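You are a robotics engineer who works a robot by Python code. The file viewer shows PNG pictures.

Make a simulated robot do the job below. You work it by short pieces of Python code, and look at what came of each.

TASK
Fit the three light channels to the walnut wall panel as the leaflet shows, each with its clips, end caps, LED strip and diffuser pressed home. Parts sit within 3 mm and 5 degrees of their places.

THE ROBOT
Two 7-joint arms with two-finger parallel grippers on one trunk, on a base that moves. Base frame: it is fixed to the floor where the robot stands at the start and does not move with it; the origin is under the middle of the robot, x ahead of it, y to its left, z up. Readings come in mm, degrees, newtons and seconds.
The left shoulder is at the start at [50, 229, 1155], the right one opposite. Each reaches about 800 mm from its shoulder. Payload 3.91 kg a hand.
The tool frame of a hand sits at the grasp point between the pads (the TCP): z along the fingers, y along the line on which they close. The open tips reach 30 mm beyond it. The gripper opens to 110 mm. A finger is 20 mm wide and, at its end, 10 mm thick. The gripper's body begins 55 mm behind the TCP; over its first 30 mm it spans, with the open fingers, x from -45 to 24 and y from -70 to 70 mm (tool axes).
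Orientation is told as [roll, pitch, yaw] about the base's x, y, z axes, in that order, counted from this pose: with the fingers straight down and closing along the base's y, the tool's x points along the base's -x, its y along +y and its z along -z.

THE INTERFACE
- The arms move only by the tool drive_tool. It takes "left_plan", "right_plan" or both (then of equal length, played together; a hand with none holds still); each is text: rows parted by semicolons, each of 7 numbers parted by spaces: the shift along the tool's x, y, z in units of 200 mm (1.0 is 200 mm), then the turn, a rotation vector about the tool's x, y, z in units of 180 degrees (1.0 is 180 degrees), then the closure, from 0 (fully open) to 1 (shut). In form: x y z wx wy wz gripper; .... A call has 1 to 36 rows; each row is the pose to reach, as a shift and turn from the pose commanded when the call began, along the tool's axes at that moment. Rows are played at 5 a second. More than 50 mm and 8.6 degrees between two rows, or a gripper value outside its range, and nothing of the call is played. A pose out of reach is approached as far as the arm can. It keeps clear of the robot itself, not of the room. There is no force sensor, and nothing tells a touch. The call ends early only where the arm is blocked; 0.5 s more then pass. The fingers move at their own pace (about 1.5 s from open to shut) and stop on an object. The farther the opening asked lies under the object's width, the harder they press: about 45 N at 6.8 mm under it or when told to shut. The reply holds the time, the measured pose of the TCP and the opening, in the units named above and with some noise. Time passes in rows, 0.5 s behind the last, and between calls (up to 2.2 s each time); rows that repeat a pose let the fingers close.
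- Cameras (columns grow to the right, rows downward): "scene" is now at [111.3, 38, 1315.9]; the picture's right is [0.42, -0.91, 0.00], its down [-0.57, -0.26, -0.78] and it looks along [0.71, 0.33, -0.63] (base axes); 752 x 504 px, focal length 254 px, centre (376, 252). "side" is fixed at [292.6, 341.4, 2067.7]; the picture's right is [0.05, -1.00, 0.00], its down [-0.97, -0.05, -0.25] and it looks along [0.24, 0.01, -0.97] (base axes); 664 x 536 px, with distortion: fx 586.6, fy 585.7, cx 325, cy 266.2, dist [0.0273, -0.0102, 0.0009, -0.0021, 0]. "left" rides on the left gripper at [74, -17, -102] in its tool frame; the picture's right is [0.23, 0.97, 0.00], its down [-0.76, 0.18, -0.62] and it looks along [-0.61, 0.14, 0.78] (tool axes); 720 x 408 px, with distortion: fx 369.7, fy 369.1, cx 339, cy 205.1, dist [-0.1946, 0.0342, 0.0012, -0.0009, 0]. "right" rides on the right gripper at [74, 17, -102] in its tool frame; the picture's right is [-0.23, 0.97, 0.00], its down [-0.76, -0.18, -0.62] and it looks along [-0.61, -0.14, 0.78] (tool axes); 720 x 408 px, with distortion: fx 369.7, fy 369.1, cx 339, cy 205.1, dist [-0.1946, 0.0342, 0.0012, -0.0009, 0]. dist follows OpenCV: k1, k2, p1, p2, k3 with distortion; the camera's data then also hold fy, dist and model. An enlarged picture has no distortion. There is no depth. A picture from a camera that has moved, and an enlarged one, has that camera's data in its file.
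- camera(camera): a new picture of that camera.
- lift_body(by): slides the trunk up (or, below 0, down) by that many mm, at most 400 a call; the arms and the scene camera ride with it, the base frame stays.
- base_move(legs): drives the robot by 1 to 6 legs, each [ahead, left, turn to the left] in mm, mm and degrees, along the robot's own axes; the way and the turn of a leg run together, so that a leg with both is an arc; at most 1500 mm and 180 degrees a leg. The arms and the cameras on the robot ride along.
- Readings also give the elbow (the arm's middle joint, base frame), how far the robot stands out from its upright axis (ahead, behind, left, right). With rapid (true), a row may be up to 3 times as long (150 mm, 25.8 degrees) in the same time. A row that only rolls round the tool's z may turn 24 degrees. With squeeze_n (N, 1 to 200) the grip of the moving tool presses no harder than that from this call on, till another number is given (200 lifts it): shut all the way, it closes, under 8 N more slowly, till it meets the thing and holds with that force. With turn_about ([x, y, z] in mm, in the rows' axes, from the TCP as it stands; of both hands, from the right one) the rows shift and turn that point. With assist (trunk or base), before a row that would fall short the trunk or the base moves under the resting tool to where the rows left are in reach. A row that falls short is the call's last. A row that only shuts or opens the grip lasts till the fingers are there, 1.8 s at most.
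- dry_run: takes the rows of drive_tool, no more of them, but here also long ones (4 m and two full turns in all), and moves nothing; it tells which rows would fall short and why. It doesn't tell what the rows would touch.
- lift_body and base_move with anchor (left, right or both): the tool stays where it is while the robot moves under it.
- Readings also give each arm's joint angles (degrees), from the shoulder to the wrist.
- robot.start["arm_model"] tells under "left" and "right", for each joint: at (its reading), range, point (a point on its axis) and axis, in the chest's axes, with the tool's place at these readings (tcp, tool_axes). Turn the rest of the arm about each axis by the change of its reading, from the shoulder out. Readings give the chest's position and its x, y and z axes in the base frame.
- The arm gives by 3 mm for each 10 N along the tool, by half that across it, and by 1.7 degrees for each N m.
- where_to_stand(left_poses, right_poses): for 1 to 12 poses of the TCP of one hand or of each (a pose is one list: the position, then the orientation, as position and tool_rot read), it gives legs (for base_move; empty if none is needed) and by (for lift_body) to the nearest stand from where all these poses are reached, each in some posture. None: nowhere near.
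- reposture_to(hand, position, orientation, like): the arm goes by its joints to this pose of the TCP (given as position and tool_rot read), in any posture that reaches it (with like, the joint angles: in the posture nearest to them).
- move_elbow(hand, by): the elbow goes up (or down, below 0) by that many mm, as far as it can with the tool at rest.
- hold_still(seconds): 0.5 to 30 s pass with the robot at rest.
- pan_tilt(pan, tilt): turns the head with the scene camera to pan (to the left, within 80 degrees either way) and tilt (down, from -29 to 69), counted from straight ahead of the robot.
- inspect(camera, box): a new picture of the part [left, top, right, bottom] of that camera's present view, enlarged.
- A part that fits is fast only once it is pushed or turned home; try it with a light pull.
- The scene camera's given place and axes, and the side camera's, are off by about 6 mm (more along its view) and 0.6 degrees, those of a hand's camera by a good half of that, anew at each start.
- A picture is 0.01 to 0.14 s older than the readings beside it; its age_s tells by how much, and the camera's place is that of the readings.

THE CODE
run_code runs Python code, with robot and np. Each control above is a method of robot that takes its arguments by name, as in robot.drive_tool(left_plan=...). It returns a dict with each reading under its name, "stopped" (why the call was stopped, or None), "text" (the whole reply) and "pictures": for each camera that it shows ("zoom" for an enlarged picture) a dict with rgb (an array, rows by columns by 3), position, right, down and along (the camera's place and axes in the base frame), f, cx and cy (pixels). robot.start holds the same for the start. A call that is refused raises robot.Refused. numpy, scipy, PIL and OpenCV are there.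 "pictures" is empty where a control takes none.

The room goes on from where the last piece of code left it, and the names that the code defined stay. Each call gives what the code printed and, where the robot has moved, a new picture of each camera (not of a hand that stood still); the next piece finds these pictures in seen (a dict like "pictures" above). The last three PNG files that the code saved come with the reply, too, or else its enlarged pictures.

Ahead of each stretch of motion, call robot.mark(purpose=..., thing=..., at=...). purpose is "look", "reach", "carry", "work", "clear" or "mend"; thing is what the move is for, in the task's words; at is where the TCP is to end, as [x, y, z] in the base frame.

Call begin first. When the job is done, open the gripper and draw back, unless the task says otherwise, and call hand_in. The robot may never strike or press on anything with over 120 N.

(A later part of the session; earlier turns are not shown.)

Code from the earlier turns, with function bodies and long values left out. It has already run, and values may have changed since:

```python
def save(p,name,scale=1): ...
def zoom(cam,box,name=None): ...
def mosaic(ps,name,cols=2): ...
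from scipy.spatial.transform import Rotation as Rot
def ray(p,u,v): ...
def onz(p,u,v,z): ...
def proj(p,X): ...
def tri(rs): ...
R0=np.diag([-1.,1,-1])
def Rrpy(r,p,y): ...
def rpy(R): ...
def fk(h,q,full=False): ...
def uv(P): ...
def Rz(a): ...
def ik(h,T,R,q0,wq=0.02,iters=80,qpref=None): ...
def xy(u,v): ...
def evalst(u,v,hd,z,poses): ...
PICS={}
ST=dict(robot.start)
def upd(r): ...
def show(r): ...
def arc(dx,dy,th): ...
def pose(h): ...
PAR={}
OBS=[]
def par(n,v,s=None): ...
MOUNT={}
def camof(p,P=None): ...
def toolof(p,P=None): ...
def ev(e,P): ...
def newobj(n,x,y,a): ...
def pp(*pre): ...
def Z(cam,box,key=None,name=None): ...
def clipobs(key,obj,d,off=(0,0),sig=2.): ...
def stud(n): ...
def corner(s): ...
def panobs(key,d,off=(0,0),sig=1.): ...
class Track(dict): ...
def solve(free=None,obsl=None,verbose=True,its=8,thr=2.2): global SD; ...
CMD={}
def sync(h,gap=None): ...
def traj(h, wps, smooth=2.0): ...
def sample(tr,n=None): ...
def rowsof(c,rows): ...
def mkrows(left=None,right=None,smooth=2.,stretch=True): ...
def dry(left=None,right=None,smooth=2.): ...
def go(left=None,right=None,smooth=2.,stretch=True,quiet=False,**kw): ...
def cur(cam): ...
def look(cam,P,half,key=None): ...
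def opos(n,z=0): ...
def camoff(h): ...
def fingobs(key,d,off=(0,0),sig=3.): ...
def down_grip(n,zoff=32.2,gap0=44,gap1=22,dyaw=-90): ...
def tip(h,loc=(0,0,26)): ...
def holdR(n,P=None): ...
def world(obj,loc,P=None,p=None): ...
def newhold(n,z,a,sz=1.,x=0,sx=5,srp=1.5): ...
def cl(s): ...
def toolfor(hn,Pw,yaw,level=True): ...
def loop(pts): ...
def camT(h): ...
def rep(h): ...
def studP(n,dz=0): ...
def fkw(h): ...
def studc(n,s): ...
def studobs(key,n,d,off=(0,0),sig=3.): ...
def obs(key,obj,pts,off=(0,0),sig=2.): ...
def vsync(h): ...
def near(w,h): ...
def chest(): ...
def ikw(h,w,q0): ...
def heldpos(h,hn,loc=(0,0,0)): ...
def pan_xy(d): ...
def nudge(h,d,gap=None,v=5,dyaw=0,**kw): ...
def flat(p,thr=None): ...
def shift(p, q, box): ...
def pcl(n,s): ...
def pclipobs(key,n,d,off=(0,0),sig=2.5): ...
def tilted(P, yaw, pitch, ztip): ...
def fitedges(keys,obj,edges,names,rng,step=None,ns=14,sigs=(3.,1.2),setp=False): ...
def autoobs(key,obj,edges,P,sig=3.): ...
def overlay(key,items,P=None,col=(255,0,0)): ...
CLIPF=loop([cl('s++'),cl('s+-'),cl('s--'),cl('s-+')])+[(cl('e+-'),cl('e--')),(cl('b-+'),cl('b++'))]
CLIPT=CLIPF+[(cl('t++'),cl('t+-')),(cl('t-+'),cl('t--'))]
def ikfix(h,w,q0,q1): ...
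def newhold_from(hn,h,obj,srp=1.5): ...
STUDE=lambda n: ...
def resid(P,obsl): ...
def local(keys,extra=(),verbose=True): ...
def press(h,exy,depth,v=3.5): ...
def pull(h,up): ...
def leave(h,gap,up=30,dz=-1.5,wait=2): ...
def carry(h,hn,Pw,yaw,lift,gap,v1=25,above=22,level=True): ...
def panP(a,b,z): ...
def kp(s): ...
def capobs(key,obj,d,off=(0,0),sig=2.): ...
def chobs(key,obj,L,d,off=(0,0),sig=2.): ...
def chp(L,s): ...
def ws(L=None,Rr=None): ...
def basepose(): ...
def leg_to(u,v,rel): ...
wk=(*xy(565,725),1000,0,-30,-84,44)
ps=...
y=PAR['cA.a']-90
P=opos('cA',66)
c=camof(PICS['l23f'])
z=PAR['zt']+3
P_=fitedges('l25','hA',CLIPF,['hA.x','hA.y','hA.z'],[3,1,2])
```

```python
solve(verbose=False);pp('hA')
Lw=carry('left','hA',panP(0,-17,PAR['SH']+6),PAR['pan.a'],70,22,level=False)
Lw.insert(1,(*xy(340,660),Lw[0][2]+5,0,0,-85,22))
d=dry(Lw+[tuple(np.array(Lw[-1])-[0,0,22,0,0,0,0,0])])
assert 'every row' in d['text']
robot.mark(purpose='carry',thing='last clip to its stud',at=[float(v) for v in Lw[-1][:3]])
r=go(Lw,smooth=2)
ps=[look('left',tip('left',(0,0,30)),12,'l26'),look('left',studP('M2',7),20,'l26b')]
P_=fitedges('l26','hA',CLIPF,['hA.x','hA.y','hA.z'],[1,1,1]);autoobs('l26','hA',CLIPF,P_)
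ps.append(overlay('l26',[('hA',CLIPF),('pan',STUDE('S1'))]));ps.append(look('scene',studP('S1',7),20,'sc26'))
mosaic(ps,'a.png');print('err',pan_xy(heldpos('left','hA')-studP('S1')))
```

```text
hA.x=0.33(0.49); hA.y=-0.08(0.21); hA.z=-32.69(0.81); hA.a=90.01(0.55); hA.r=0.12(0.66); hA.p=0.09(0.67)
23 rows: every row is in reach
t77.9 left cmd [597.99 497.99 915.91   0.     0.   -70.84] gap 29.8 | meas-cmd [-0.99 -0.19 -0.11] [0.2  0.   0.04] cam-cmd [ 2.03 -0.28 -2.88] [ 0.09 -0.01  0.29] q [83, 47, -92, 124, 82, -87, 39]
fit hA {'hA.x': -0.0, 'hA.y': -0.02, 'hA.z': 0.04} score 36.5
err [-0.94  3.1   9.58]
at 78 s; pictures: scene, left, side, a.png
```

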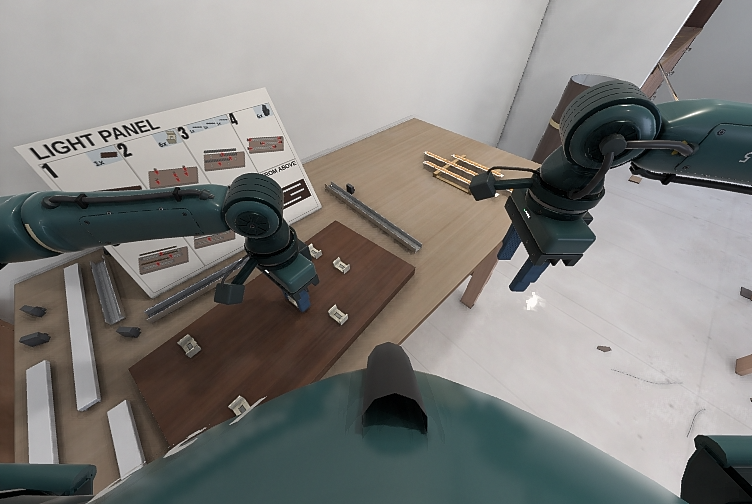

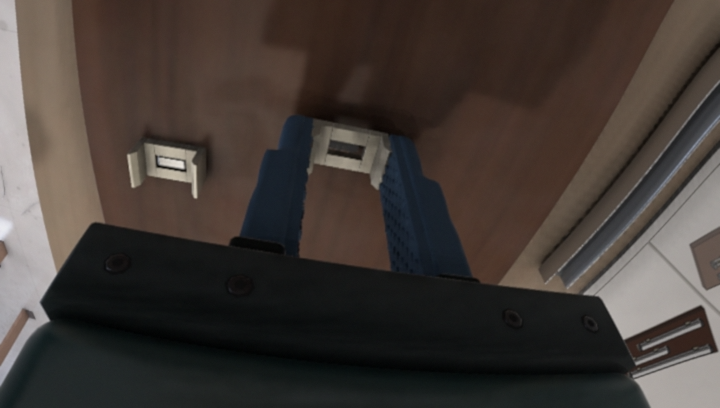

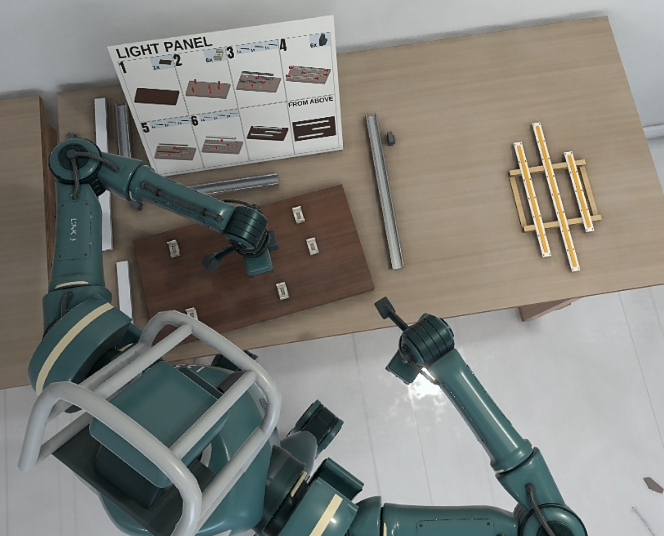

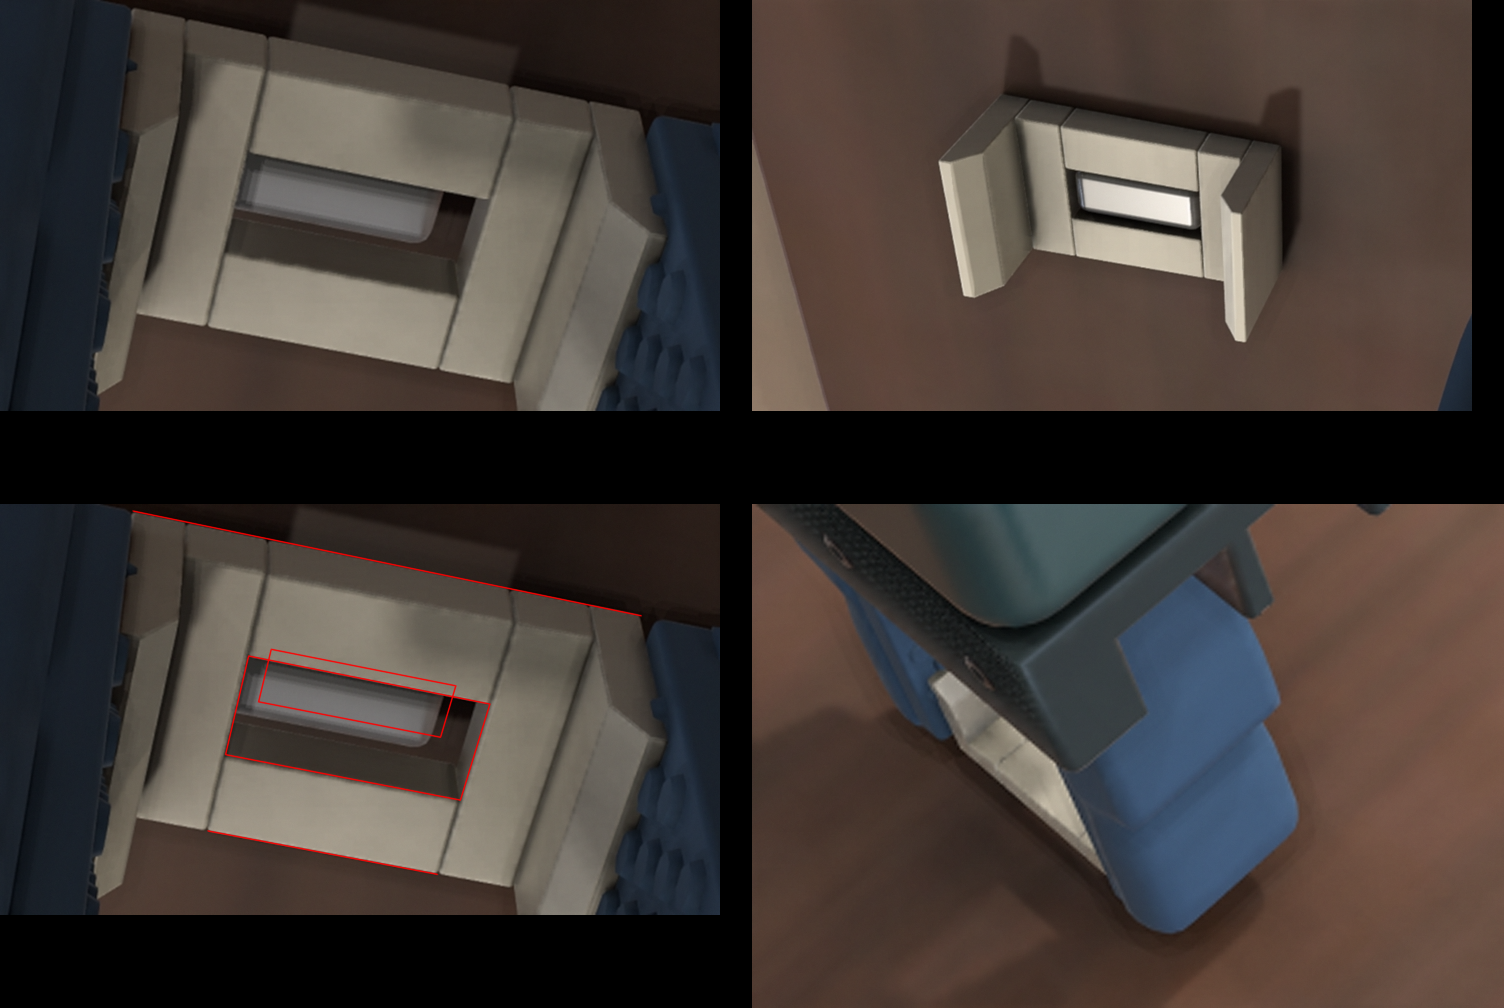

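```python
studobs('l26','S1',{'+-':(416,230),'--':(238,198)},sig=3)
pclipobs('l26b','M2',{'s-+':(1063,168),'s++':(1198,191),'s--':(1072,217),'s+-':(1201,239),'t-+':(940,161),'t--':(963,295),'t++':(1240,214),'t+-':(1245,341),'b++':(1282,147),'b-+':(1005,94)},(752,0))
solve();pp('hA','left@77');e=heldpos('left','hA')-studP('S1');print('err',pan_xy(e))
robot.mark(purpose='work',thing='clip, pressed home on its stud',at=[float(v) for v in toolfor('hA',studP('S1'),PAR['pan.a'])[:3]])
c=CMD['left'].copy();SEAT=c[2]-e[2];print('seat cmd z',SEAT)
r=press('left',e,e[2]+10)
ps=[Z('left',[300,115,390,180],'l27'),look('left',studP('M2',7),20,'l27b')]
mosaic(ps,'a.png');print('err',pan_xy(heldpos('left','hA')-studP('S1')))
```

```text
rms 0.50 it 4
  big r3 hF ('-sa', 'sb', 'tb') [-5.06  1.45]
  big r4d cD ('-A', 'B', 'H') [-2.64 -4.71]
hA.x=0.36(0.38); hA.y=-0.06(0.17); hA.z=-32.72(0.63); hA.a=90.00(0.38); hA.r=0.12(0.61); hA.p=0.09(0.61); left@77.9x=1.28(0.28); left@77.9y=0.45(0.34); left@77.9z=-0.45(0.43); left@77.9u=0.02(0.10); left@77.9v=-0.02(0.10); left@77.9w=0.00(0.09)
err [0.55 3.06 9.09]
seat cmd z 906.8239456062992
t80.0 left cmd [598.48 494.92 896.82   0.     0.   -70.84] gap 29.8 | meas-cmd [ 0.22  0.78 10.98] [ 0.4  -0.1   0.04] cam-cmd [1.1  1.48 9.89] [0.39 0.08 0.38] q [82, 46, -92, 123, 81, -87, 39]
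err [0.2  0.46 1.54]
at 80 s; pictures: scene, left, side, a.png
```

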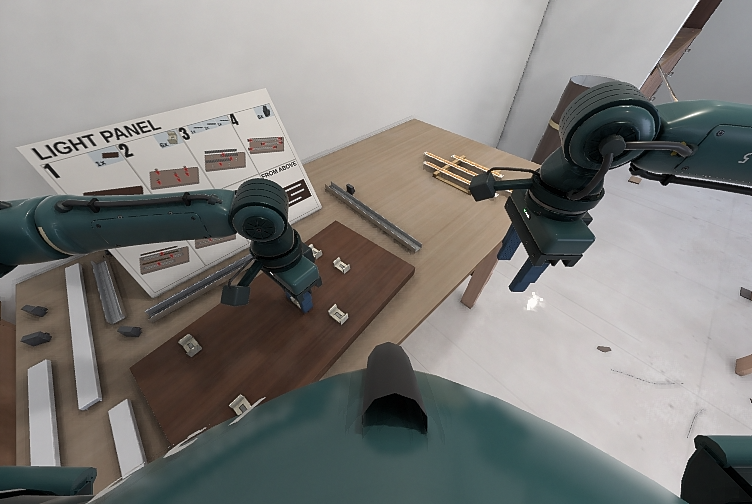

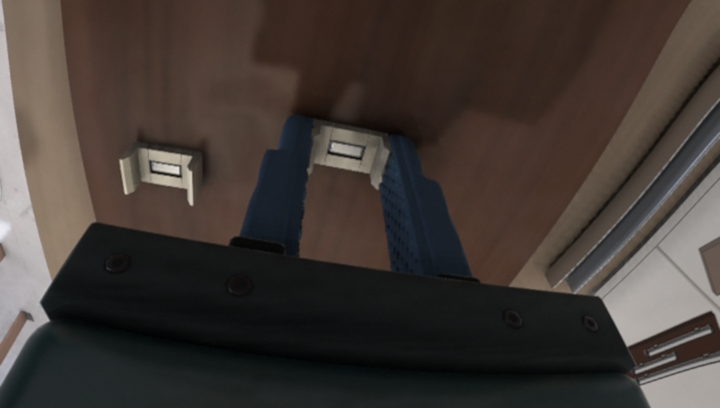

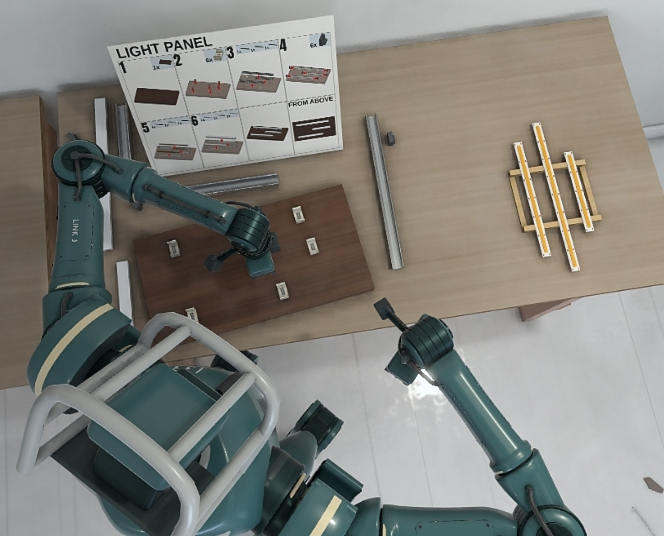

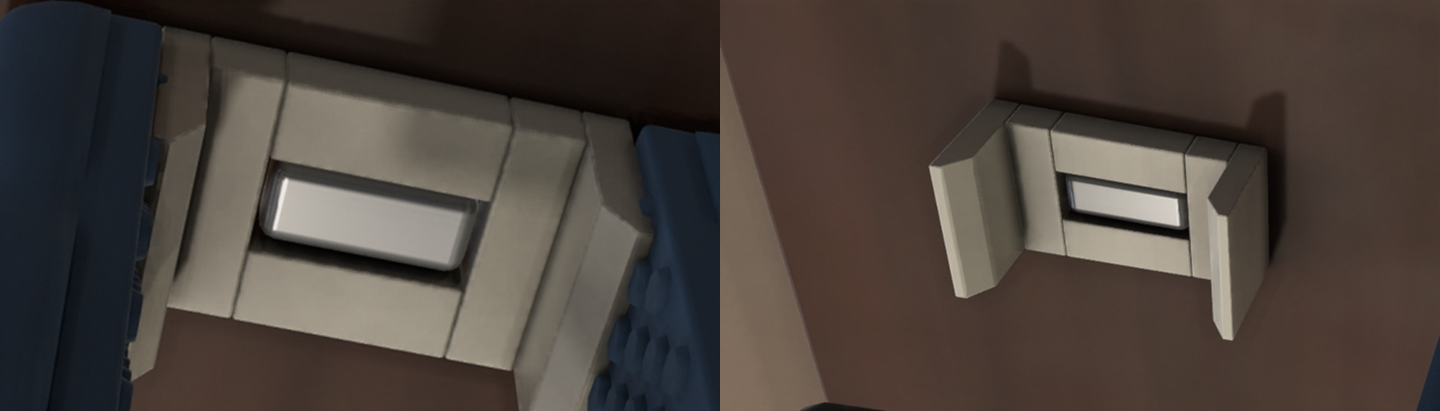

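```python
a,b=pull('left',SEAT+1.9-CMD['left'][2]);s=shift(a,b,(270,165,470,255));print(s)
ps=[Z('side',[98,37,128,62],'side_lf1'),Z('scene',[5,135,40,160],'sc_lf1'),Z('side',[320,5,350,30],'side_lf2'),Z('scene',[250,78,285,103],'sc_lf2'),look('scene',tip('left',(0,0,-100)),130,'sc_hand'),look('side',tip('left',(0,0,-150)),130,'side_hand')]
mosaic(ps,'a.png')
c=camof(cur('left'));T,R=pose('left')
for q in[(96,223),(600,296),(42,300),(635,367)]:
    o,d=ray(c,*q);o=R.T@(o-T);d=R.T@d
    print(q,o+d*(-55-o[2])/d[2],o+d*(24-o[0])/d[0])
```

```text
t80.9 left cmd [598.48 494.92 908.72   0.     0.   -70.84] gap 29.8 | meas-cmd [ 0.32  0.68 -0.92] [0.3  0.2  0.14] cam-cmd [ 1.99  1.73 -1.88] [0.29 0.27 0.35] q [82, 46, -92, 123, 81, -87, 39]
z reading change 0.0
[ 0.02 -0.22  1.  ]
(96, 223) [ 22.93 -53.89 -55.  ] [ 24.   -53.15 -55.99]
(600, 296) [ 23.31  54.18 -55.  ] [ 24.    53.15 -55.64]
(42, 300) [ -8.93 -77.1  -55.  ] [ 24.   -53.82 -73.57]
(635, 367) [-11.46 105.26 -55.  ] [ 24.    52.48 -74.39]
at 81 s; pictures: scene, side, a.png
```

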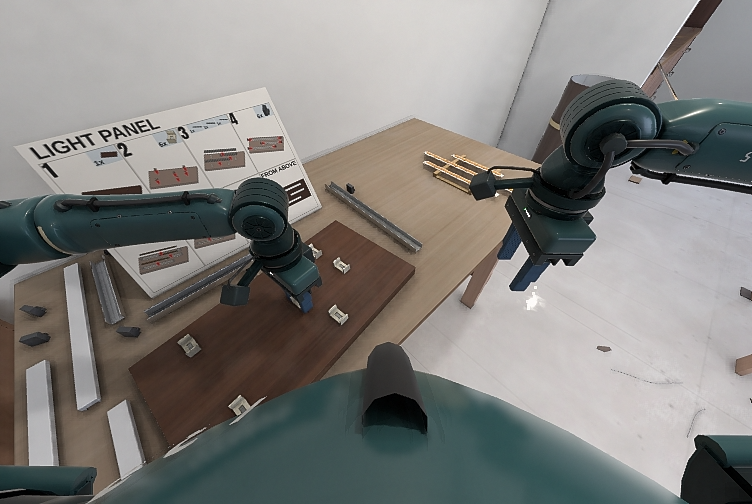

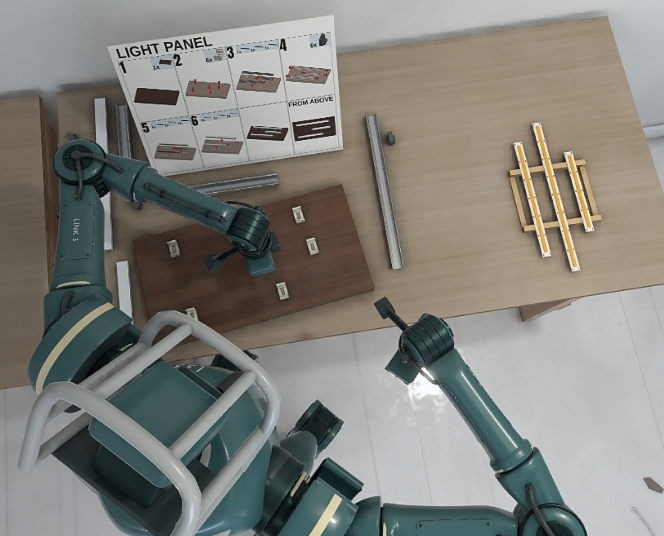

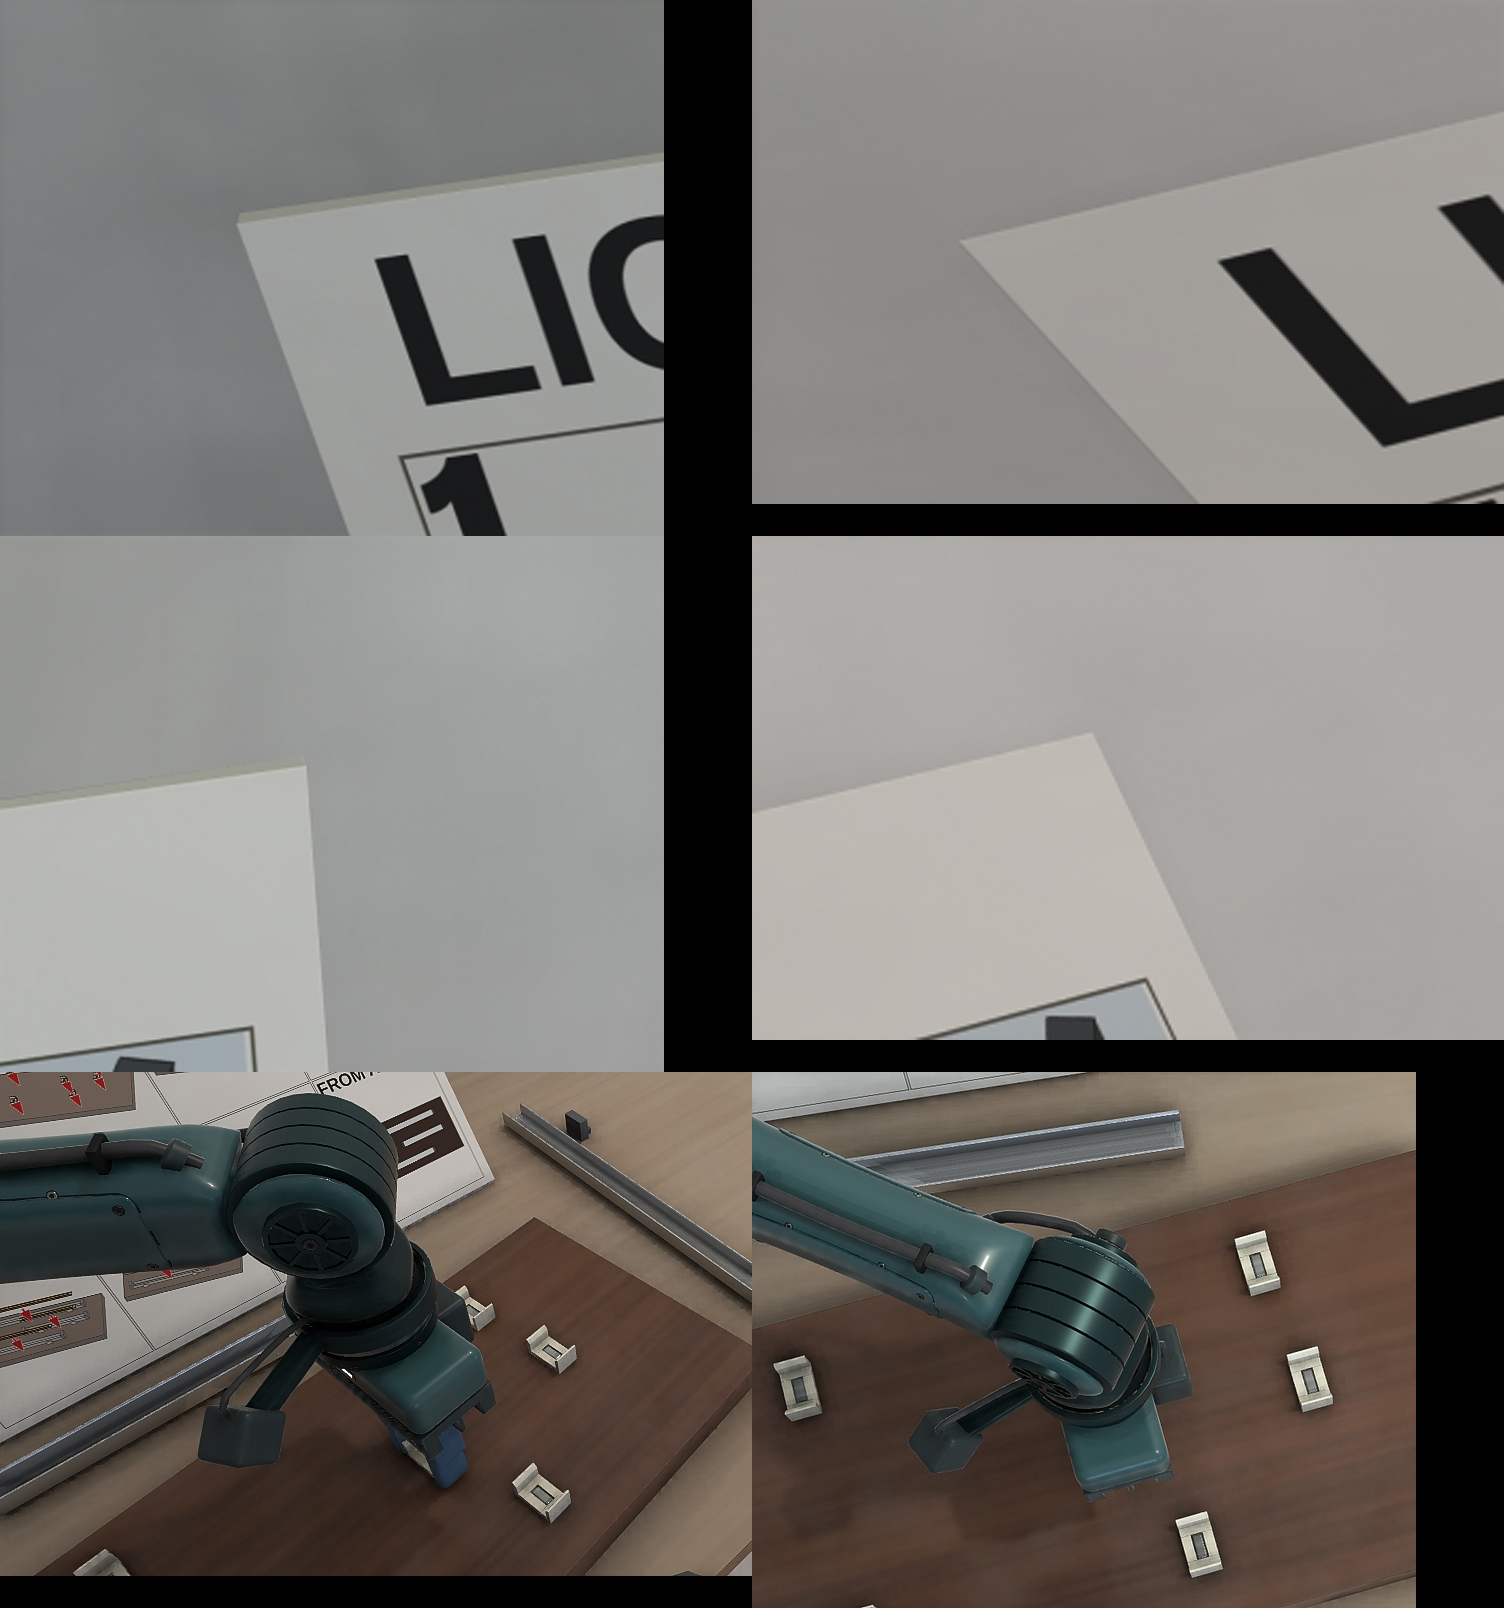

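```python
for a,qa_,b,qb_ in(('side_lf1',(237,223),'sc_lf1',(959-752,240)),('side_lf2',(306,766-536),'sc_lf2',(1093-752,732-536))):
    X,e=tri([ray(camof(PICS[a]),*qa_),ray(camof(PICS[b]),*qb_)]);print(uv(X),X[2],e)
print('front bottom',uv(onz(camof(PICS['sc_nMa']),186,138,PAR['zt']+4)),uv(onz(camof(PICS['sc_nMa']),188,151,PAR['zt'])),uv(onz(camof(PICS['sc1_E']),333,88,PAR['zt']+4)))
src=r'''
def boxpts(x,y,z,s=8.):
    ax=[np.linspace(a,b,max(2,int(np.ceil(abs(b-a)/s))+1)) for a,b in(x,y,z)]
    G=np.stack(np.meshgrid(*ax,indexing='ij'),-1);m=np.zeros(G.shape[:3],bool);m[[0,-1]]=1;m[:,[0,-1]]=1;m[:,:,[0,-1]]=1
    return G[m]
def cylpts(c,a,r,h0,h1,s=10.):
    a=np.array(a,float);a/=np.linalg.norm(a);e=np.cross(a,[.3,.5,.81]);e/=np.linalg.norm(e);f=np.cross(a,e)
    th=np.linspace(0,2*np.pi,20,endpoint=False);hs=np.linspace(h0,h1,max(2,int(abs(h1-h0)/s)+1))
    return (np.array(c)+hs[:,None,None]*a+r*(np.cos(th)[:,None]*e+np.sin(th)[:,None]*f)[None]).reshape(-1,3)
def handpts(h,g):
    D={}
    D['tip']=np.vstack([boxpts((-10,10),(s*g/2,s*(g/2+10.5)),(5,30)) for s in(1,-1)])
    D['finger']=np.vstack([boxpts((-11,11),(s*g/2,s*(g/2+16)),(-55,5)) for s in(1,-1)])
    D['body']=np.vstack([boxpts((-24,24),(-55,55),(-106,-55)),boxpts((-45,-24),(-17,17),(-106,-66))])
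    D['flange']=np.vstack([cylpts((0,0,0),(0,0,1),38,-137,-106),cylpts((0,0,0),(0,0,1),31,-165,-137)])
    o,A=MOUNT[h];D['cam']=np.vstack([o+boxpts((-16,16),(-16,16),(-30,2))@A.T,np.linspace([30,-7*(h=='left')+7*(h=='right'),-130],o-15*A[:,2],6)])
    return D
def armpts(h,q,g,c,C):
    T,R,pts,axs=fk(h,q,True);D={k:v@R.T+T for k,v in handpts(h,g).items()}
    D['wrist']=np.vstack([cylpts(pts[5],axs[5],36,-40,40),cylpts(pts[5],axs[5],12,-56,56)])
    d=pts[5]-pts[3];D['fore']=cylpts(pts[3],d,40,0,np.linalg.norm(d)-30);D['elbow']=cylpts(pts[3],axs[3],50,-50,50)
    d=pts[3]-pts[1];D['upper']=cylpts(pts[1],d,50,60,np.linalg.norm(d),20)
    return {k:v@C.T+c for k,v in D.items()}
UV=np.array([[.978,.208,0],[-.208,.978,0],[0,0,1.]])
def sdbox(P,c,A,hf):
    q=np.abs((P-c)@A)-hf;return np.linalg.norm(np.maximum(q,0),axis=1)+np.minimum(q.max(1),0)
def envd(X):
    P=X@UV.T-[512,0,0];zt=PAR['zt'];D={}
    b0=np.array([LF['u0'],zt+3]);b1=np.array([LF['u1'],LF['z1']]);d=b1-b0;L=np.linalg.norm(d);d/=L
    A=np.array([[d[0],0,d[1]],[0,1,0],[d[1],0,-d[0]]]).T;m=(b0+b1)/2
    D['board']=sdbox(P,np.array([m[0],(LF['v0']+LF['v1'])/2,m[1]])+A[:,2]*2,A,np.array([L/2,(LF['v1']-LF['v0'])/2,2.5]))
    D['wall']=LF['wall']-P[:,0]
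    # struts: triangles behind the board
    a=np.array([592,zt]);e=b1-a;e/=np.linalg.norm(e);n=np.array([e[1],-e[0]])
    s1=(P[:,[0,2]]-a)@n;s2=-(P[:,[0,2]]-b0)@np.array([d[1],-d[0]]);s=np.maximum(s1,s2)
    dv=np.minimum(np.abs(P[:,1]-486),np.abs(P[:,1]-232))-3
    D['strut']=np.hypot(np.maximum(s,0),np.maximum(dv,0))+np.minimum(np.maximum(s,dv),0)
    D['table']=P[:,2]-zt
    return D
def clearance(D,skip=(('tip','table'),('finger','table'))):
    out={}
    for k,X in D.items():
        for e,d in envd(X).items():
            if (k,e) not in skip: out[(k,e)]=d.min()
    return sorted(((round(v,1),k) for k,v in out.items()))
def toolclear(h,w,g):
    R=Rrpy(*w[3:6]);return clearance({k:v@R.T+np.array(w[:3]) for k,v in handpts(h,g).items()})
'''
exec(src)
```

```text
[557.68 569.8 ] 1114.187954098857 [np.float64(0.18857264359422865), np.float64(0.18857264359413897)]
[561.08 149.23] 1114.3877797342357 [np.float64(0.16712248902136217), np.float64(0.16712248902123947)]
front bottom [408.63 569.22] [409.03 569.47] [412.65 146.94]
at 81 s; pictures: none, as the robot has not moved
```

```python
LF=dict(u0=409.5,u1=559,z1=1114.3,v0=148,v1=570,wall=680)
def tilted(P,yaw,pitch,ztip,roll=0):
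    R=Rrpy(roll,pitch,yaw);return np.r_[np.array([P[0],P[1],ztip])-30*R[:,2],roll,pitch,yaw]
c,C=chest();q0=ST['left_joint angles']
for pit,rol in((0,0),(0,-5),(15,0),(20,0),(25,0),(15,-3)):
    w=tilted(opos('nS'),PAR['nS.a'],pit,PAR['zt']+6,rol);q,e,m,el=ikw('left',w,[80,75,-90,55,95,-80,10])
    print(pit,rol,np.round(q),round(e,1),clearance(armpts('left',q,36,c,C))[:4])
```

```text
0 0 [ 62.  82. -71.  81.  88. -80.  43.] 0.0 [(np.float64(1.1), ('body', 'board')), (np.float64(18.3), ('flange', 'board')), (np.float64(27.1), ('finger', 'board')), (np.float64(27.9), ('wrist', 'board'))]
0 -5 [ 58.  84. -69.  81.  93. -76.  39.] 0.0 [(np.float64(9.0), ('body', 'board')), (np.float64(30.3), ('flange', 'board')), (np.float64(32.9), ('finger', 'board')), (np.float64(38.6), ('wrist', 'board'))]
15 0 [ 72.  72. -81.  60.  97. -93.  31.] 0.0 [(np.float64(2.7), ('wrist', 'board')), (np.float64(9.6), ('body', 'board')), (np.float64(23.7), ('flange', 'board')), (np.float64(32.4), ('cam', 'board'))]
20 0 [ 74.  68. -84.  52. 100. -98.  27.] 0.0 [(np.float64(7.3), ('wrist', 'board')), (np.float64(20.8), ('body', 'board')), (np.float64(27.7), ('cam', 'board')), (np.float64(31.1), ('flange', 'board'))]
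25 0 [  75.   63.  -86.   41.  102. -102.   22.] 0.0 [(np.float64(19.3), ('wrist', 'board')), (np.float64(24.9), ('cam', 'board')), (np.float64(29.4), ('fore', 'board')), (np.float64(32.2), ('body', 'board'))]
15 -3 [ 70.  74. -78.  60.  99. -92.  30.] 0.0 [(np.float64(12.2), ('body', 'board')), (np.float64(13.5), ('wrist', 'board')), (np.float64(31.7), ('flange', 'board')), (np.float64(38.9), ('cam', 'board'))]
at 81 s; pictures: none, as the robot has not moved
```

```python
def pathclear(h,wps,smooth=2.,q0=None,base=None,start=None,n=3):
    old=CMD[h].copy()
    if start is not None: CMD[h]=np.array(start,float)
    rows=sample(traj(h,wps,smooth));CMD[h]=old
    q=np.array(q0 if q0 is not None else ST[h+'_joint angles']);c,C=base or chest();best={};worst=0
    for i,w in enumerate(rows):
        q,e,m,el=ik(h,C.T@(w[:3]-c),C.T@Rrpy(*w[3:6]),q,iters=22);worst=max(worst,e)
        for v,k in clearance(armpts(h,q,w[6],c,C))[:4]:
            if k not in best or v<best[k][0]: best[k]=(float(v),i)
    print('rows',len(rows),'ikerr %.1f'%worst,'q',np.round(q),sorted((v,k) for k,v in best.items())[:n]);return q
def WUV(u,v,z,r,p,y,g,*a): return (*xy(u,v),z,r,p,y,g,*a)
w=tilted(opos('nS'),PAR['nS.a'],0,PAR['zt']+42,-6);w[:2]+=xy(0,5)-xy(0,0)
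Lw=leave('left',42,35)+[WUV(320,640,975,-3,0,-10,40),(w[0]-5,w[1]+12,w[2]+20,*w[3:],38),(*w,38,15)]
pathclear('left',Lw,1.5)
robot.mark(purpose='reach',thing='short light channel',at=[float(v) for v in tilted(opos('nS'),PAR['nS.a'],0,PAR['zt']+6,-6)[:3]])
r=go(Lw,smooth=1.5)
ps=[look('left',opos('nS',12),45,'l28'),look('left',world('nS',('LS',0,10)),25,'l28b'),look('scene',world('nS',('-LS',0,10)),25,'sc28'),look('scene',studP('S1',7),20,'sc28b')]
def chE(L,x0=None,x1=None):
    x0=x0 or '-'+L;x1=x1 or L
    return [((x0,s+'NW','NH'),(x1,s+'NW','NH')) for s in('','-')]
def chEnd(L,s): return [((s+L,'NW','NH'),(s+L,'NW','NB')),((s+L,'NW','NB'),(s+L,'-NW','NB')),((s+L,'-NW','NB'),(s+L,'-NW','NH'))]
ALLN=lambda L:chE(L)+chEnd(L,'')+chEnd(L,'-')
mosaic([overlay('l28',[('nS',chE('LS','-60','100'))]),overlay('l28b',[('nS',chE('LS','0')+chEnd('LS',''))]),overlay('sc28',[('nS',ALLN('LS'))]),ps[3]],'a.png')
```

```text
rows 19 ikerr 0.0 q [ 57.  86. -62.  82.  93. -81.  39.] [((15.3, 18), ('body', 'board')), ((33.6, 18), ('finger', 'board')), ((39.2, 18), ('flange', 'board'))]
t85.7 left cmd [851.9  829.71 921.22  -6.     0.    12.11] gap 37.4 | meas-cmd [ 0.2  -2.51  0.28] [ 0.   -0.1  -0.01] cam-cmd [ 0.55 -1.9  -0.33] [-0.   -0.    0.23] q [81, 87, -88, 82, 95, -79, 39]
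at 86 s; pictures: scene, left, side, a.png
```

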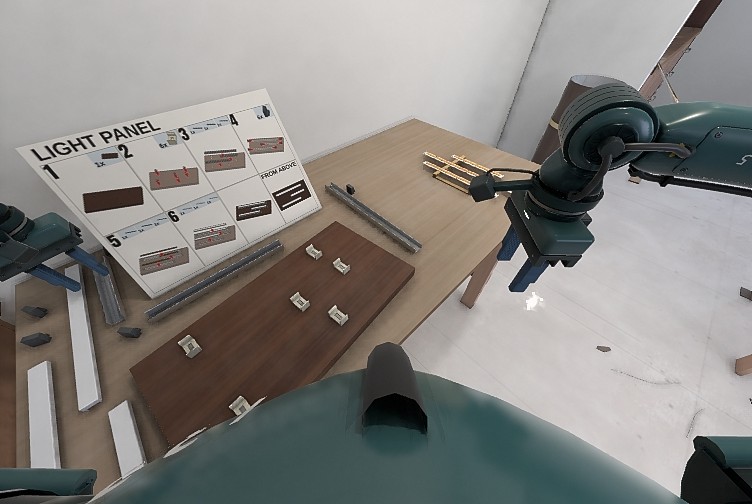

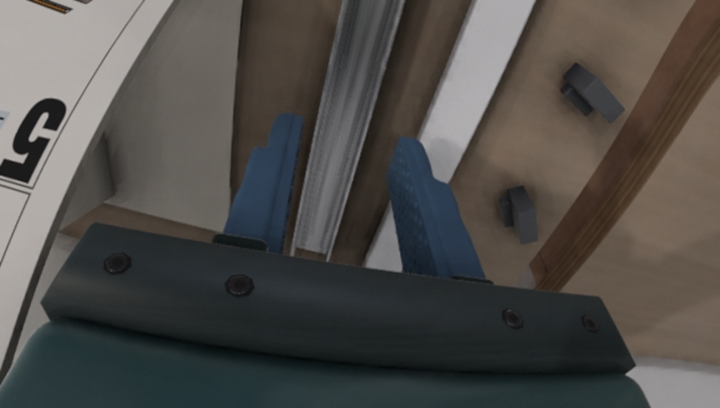

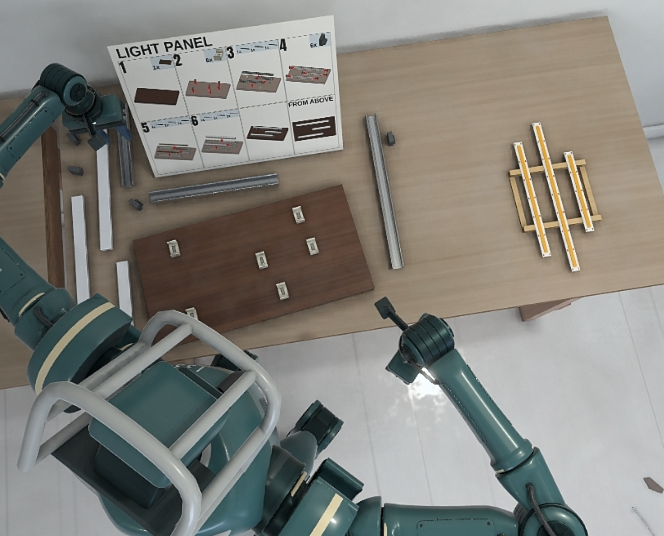

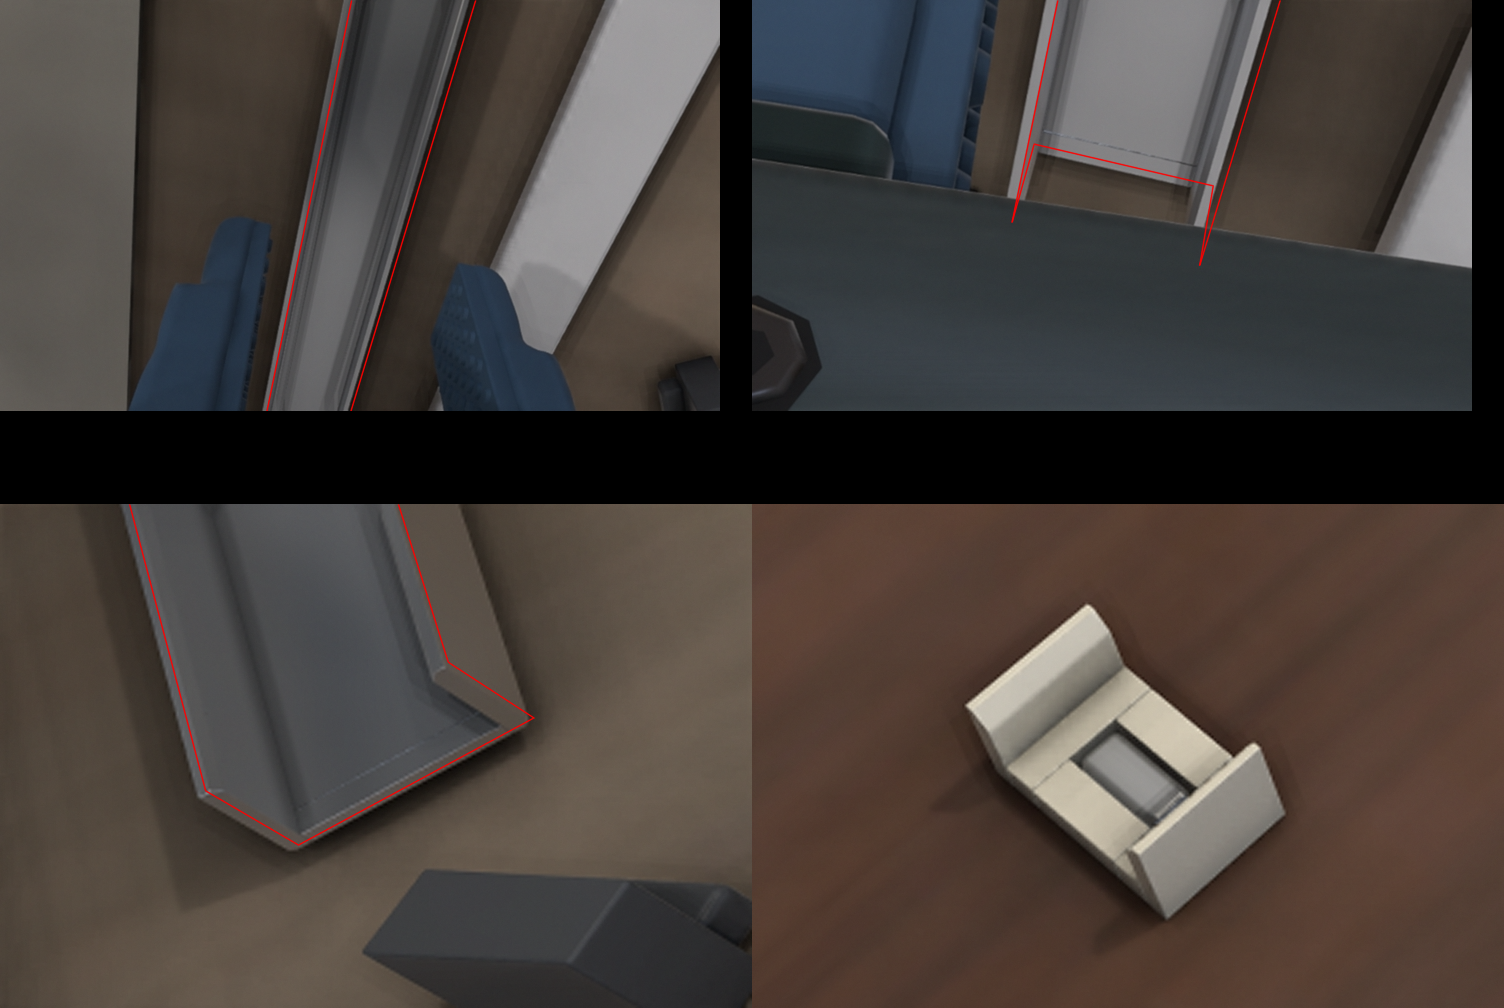

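```python
chobs('sc28','nS','LS',{'-+t':(197,798),'-+b':(291,852),'--b':(528,724),'--t':(444,666)},(0,504),3)
capobs('sc28','k3',{'b+t':(362,952),'f+t':(427,869),'f-t':(630,882),'b-t':(570,962)},(0,504),3)
pclipobs('sc28b','S1',{'t++':(966,708),'t+-':(1088,604),'t-+':(1137,855),'t--':(1259,747),'b-+':(1166,919),'b--':(1286,814),'s++':(1072,761),'s+-':(1118,722)},(752,504),3)
def lineobs(key,obj,e,pts,off=(0,0),sig=2.): obs(key,obj,[(e,q) for q in pts],off,sig)
eL,eR=chE('LS')
lineobs('l28b','nS',eR,[(1049,0),(1007,197)],(752,0));lineobs('l28b','nS',eL,[(1272,0),(1205,226)],(752,0))
lineobs('l28','nS',eR,[(344,0),(263,410)]);lineobs('l28','nS',eL,[(470,0),(348,410)])
solve();pp('nS','left@85','N')
CMD['left'][:3]+=[0,-1,0]
w=tilted(opos('nS'),PAR['nS.a'],0,PAR['zt']+6,-6);w0=w.copy();w0[2]+=18;w0[:2]+=xy(0,2)-xy(0,0)
r=go([(*w0,38,18),(*w,38,10),('wait',2),(*w,15),('wait',2)],smooth=1.5)
ps=[look('left',opos('nS',12),45,'l29'),look('scene',world('nS',('-LS',0,10)),25,'sc29')]
mosaic([overlay('l29',[('nS',chE('LS','-60','100'))]),overlay('sc29',[('nS',ALLN('LS'))])],'a.png')
```

```text
rms 0.50 it 4
  big r3 hF ('-sa', 'sb', 'tb') [-5.05  1.43]
  big r4d cD ('-A', 'B', 'H') [-2.61 -4.68]
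NW=11.80(0.06); NH=17.42(0.20); nS.x=853.65(0.42); nS.y=821.58(0.38); nS.a=12.11(0.10); NB=3.70(0.22); left@85.7x=-0.17(0.79); left@85.7y=0.80(0.46); left@85.7z=-0.25(0.72); left@85.7u=0.01(0.10); left@85.7v=0.01(0.10); left@85.7w=-0.03(0.09)
t88.3 left cmd [852.99 824.65 885.19  -6.     0.    12.11] gap 22.6 | meas-cmd [ 0.91  0.45 -0.19] [-0.1  -0.1   0.19] cam-cmd [ 0.42 -0.26 -1.04] [0.08 0.04 0.34] q [77, 85, -90, 81, 96, -73, 39]
at 88 s; pictures: scene, left, side, a.png
```

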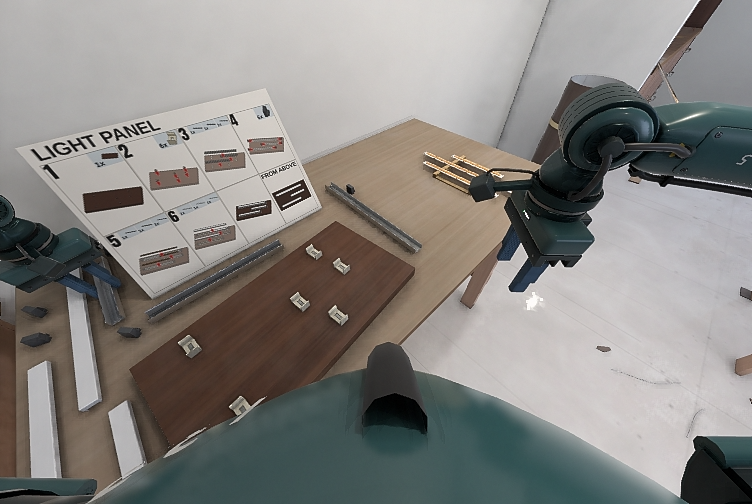

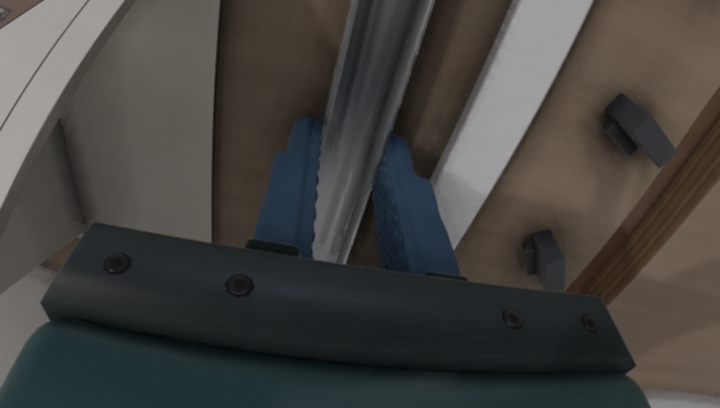

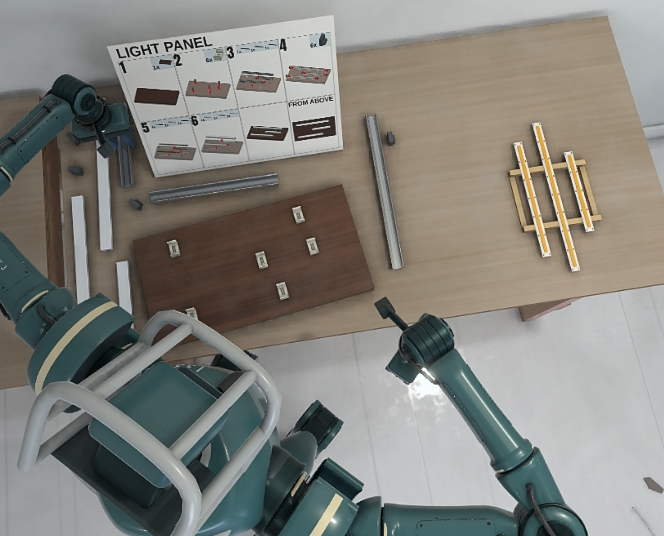

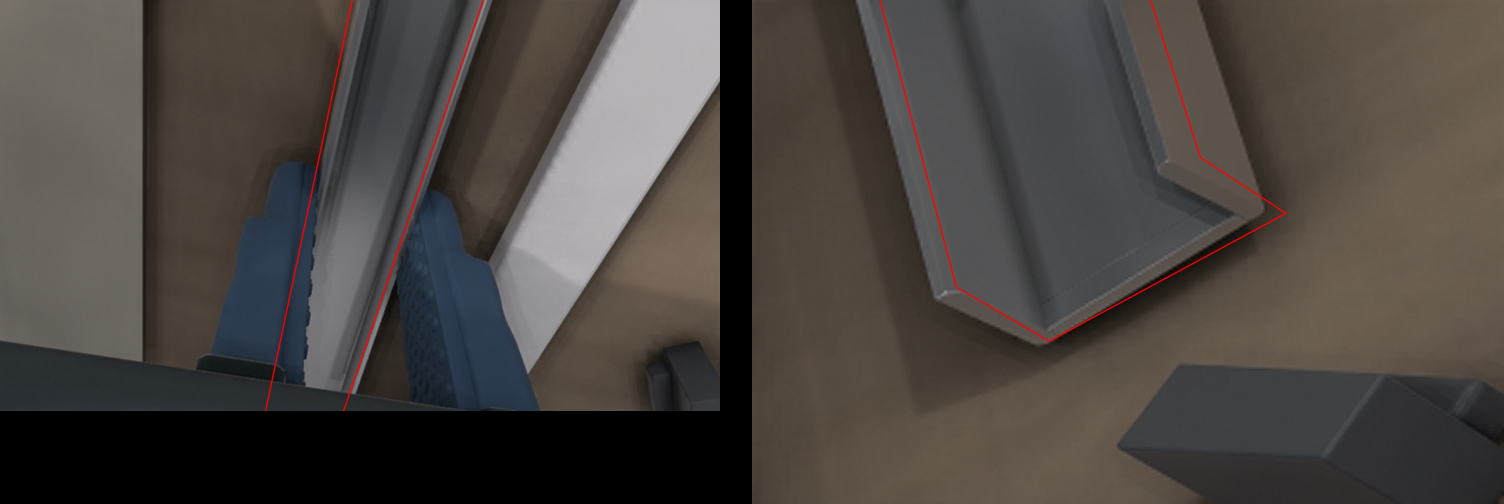

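```python
src=r'''
HAND={}
def toolof(p,P=None,h=None):
    P=P or PAR
    if h is None or h==p['cam']: h=p['cam'];T,R=p['pose']
    else: T,R=p['poses'][h]
    k='%s@%s'%(h,p['t'])
    if k+'x' in P:
        T=T+np.array([P[k+a] for a in 'xyz']);R=Rot.from_rotvec(np.radians([P[k+a] for a in 'uvw'])).as_matrix()@R
    return T,R
def world(obj,loc,P=None,p=None):
    P=P or PAR;l=np.array([ev(e,P) for e in loc],float)
    if obj=='tool':
        T,R=toolof(p,P);return T+R@l
    if obj[0]=='h':
        T,R=toolof(p,P,HAND.get(obj));return T+R@R0.T@(np.array([P[obj+'.'+k] for k in 'xyz'])+holdR(obj,P)@l)
    a=np.radians(P[obj+'.a']);c,s=np.cos(a),np.sin(a)
    z=P[obj+'.z'] if obj+'.z' in P else 0
    return np.array([P[obj+'.x']+c*l[0]-s*l[1],P[obj+'.y']+s*l[0]+c*l[1],P['zt']+l[2]+z])
def Z(cam,box,key=None,name=None):
    p=robot.inspect(camera=cam,box=[float(b) for b in box])['pictures']['zoom'];p=dict(p);p['cam']=cam;p['t']=ST.get('time_s')
    p['poses']={h:pose(h) for h in MOUNT}
    if cam in MOUNT: p['pose']=pose(cam);p['gap']=ST[cam+'_finger_gap']
    if key: PICS[key]=p
    return p
def posepar(h,t):
    k='%s@%s'%(h,t)
    if k+'x' not in PAR:
        st,sr=(1.0,0.12) if h!='scene' else (1.,0.15)
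        for a in 'xyz': par(k+a,0,st)
        for a in 'uvw': par(k+a,0,sr)
def obs(key,obj,pts,off=(0,0),sig=2.):
    p=PICS[key]
    if p['cam']!='side': posepar(p['cam'],p['t'])
    if obj in HAND: posepar(HAND[obj],p['t'])
    for loc,px in pts: OBS.append((key,obj,loc,np.array(px,float)-off,sig))
def sethold(hn,h,x,z,a,sx=1.,sz=1.2,sa=.5,r=0,p=0,sr=1.,sp=.7):
    HAND[hn]=h;par(hn+'.x',x,sx);par(hn+'.y',0,.3);par(hn+'.z',z,sz);par(hn+'.a',a,sa);par(hn+'.r',r,sr);par(hn+'.p',p,sp)
def heldpose(h,hn):
    o=heldpos(h,hn);x=heldpos(h,hn,(100,0,0))-o;y=heldpos(h,hn,(0,100,0))-o
    return o,np.degrees(np.arctan2(x[1],x[0])),np.degrees(np.arcsin(x[2]/100)),np.degrees(np.arcsin(y[2]/100))
'''
exec(src)
sethold('hS','left',-0.3,-35.6,0)
CEN=dict(S=(0,-75),M=(-75,50),L=(75,15))
c=CMD['left'].copy()
w=near(toolfor('hS',panP(*CEN['S'],14),PAR['pan.a']-90,False),'left')
Lw=[(c[0]-2,c[1]+8,c[2]+55,-6,0,c[5],15,22),WUV(310,645,c[2]+62,0,0,5,15),WUV(230,450,c[2]+62,0,0,-50,15),(w[0],w[1],c[2]+58,*w[3:],15),(*w,15,10)]
pathclear('left',Lw)
robot.mark(purpose='carry',thing='short light channel to its clips',at=[float(v) for v in w[:3]])
r=go(Lw)
def endP(n,s,z=15): return panP(CEN[n][0],CEN[n][1]+s*(PAR['L'+n]-25),z)
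ps=[look('scene',endP('S',1),38,'sc30a'),look('scene',endP('S',-1),38,'sc30b'),look('side',endP('S',1),38,'side30a'),look('side',endP('S',-1),38,'side30b'),look('left',studP('S1',15),25,'l30a'),look('left',studP('S2',15),25,'l30b')]
mosaic(ps,'a.png')
```

```text
rows 21 ikerr 0.0 q [ 89.  37. -97. 112.  87. -84.  37.] [((10.9, 0), ('body', 'board')), ((33.4, 0), ('flange', 'board')), ((43.1, 0), ('wrist', 'board'))]
t93.0 left cmd [617.08 442.46 923.1    0.     0.   -70.85] gap 22.6 | meas-cmd [ 0.32  0.14 -0.5 ] [0.1  0.3  0.25] cam-cmd [ 0.61  0.72 -2.37] [0.04 0.21 0.47] q [84, 37, -91, 112, 84, -88, 37]
at 93 s; pictures: scene, left, side, a.png
```

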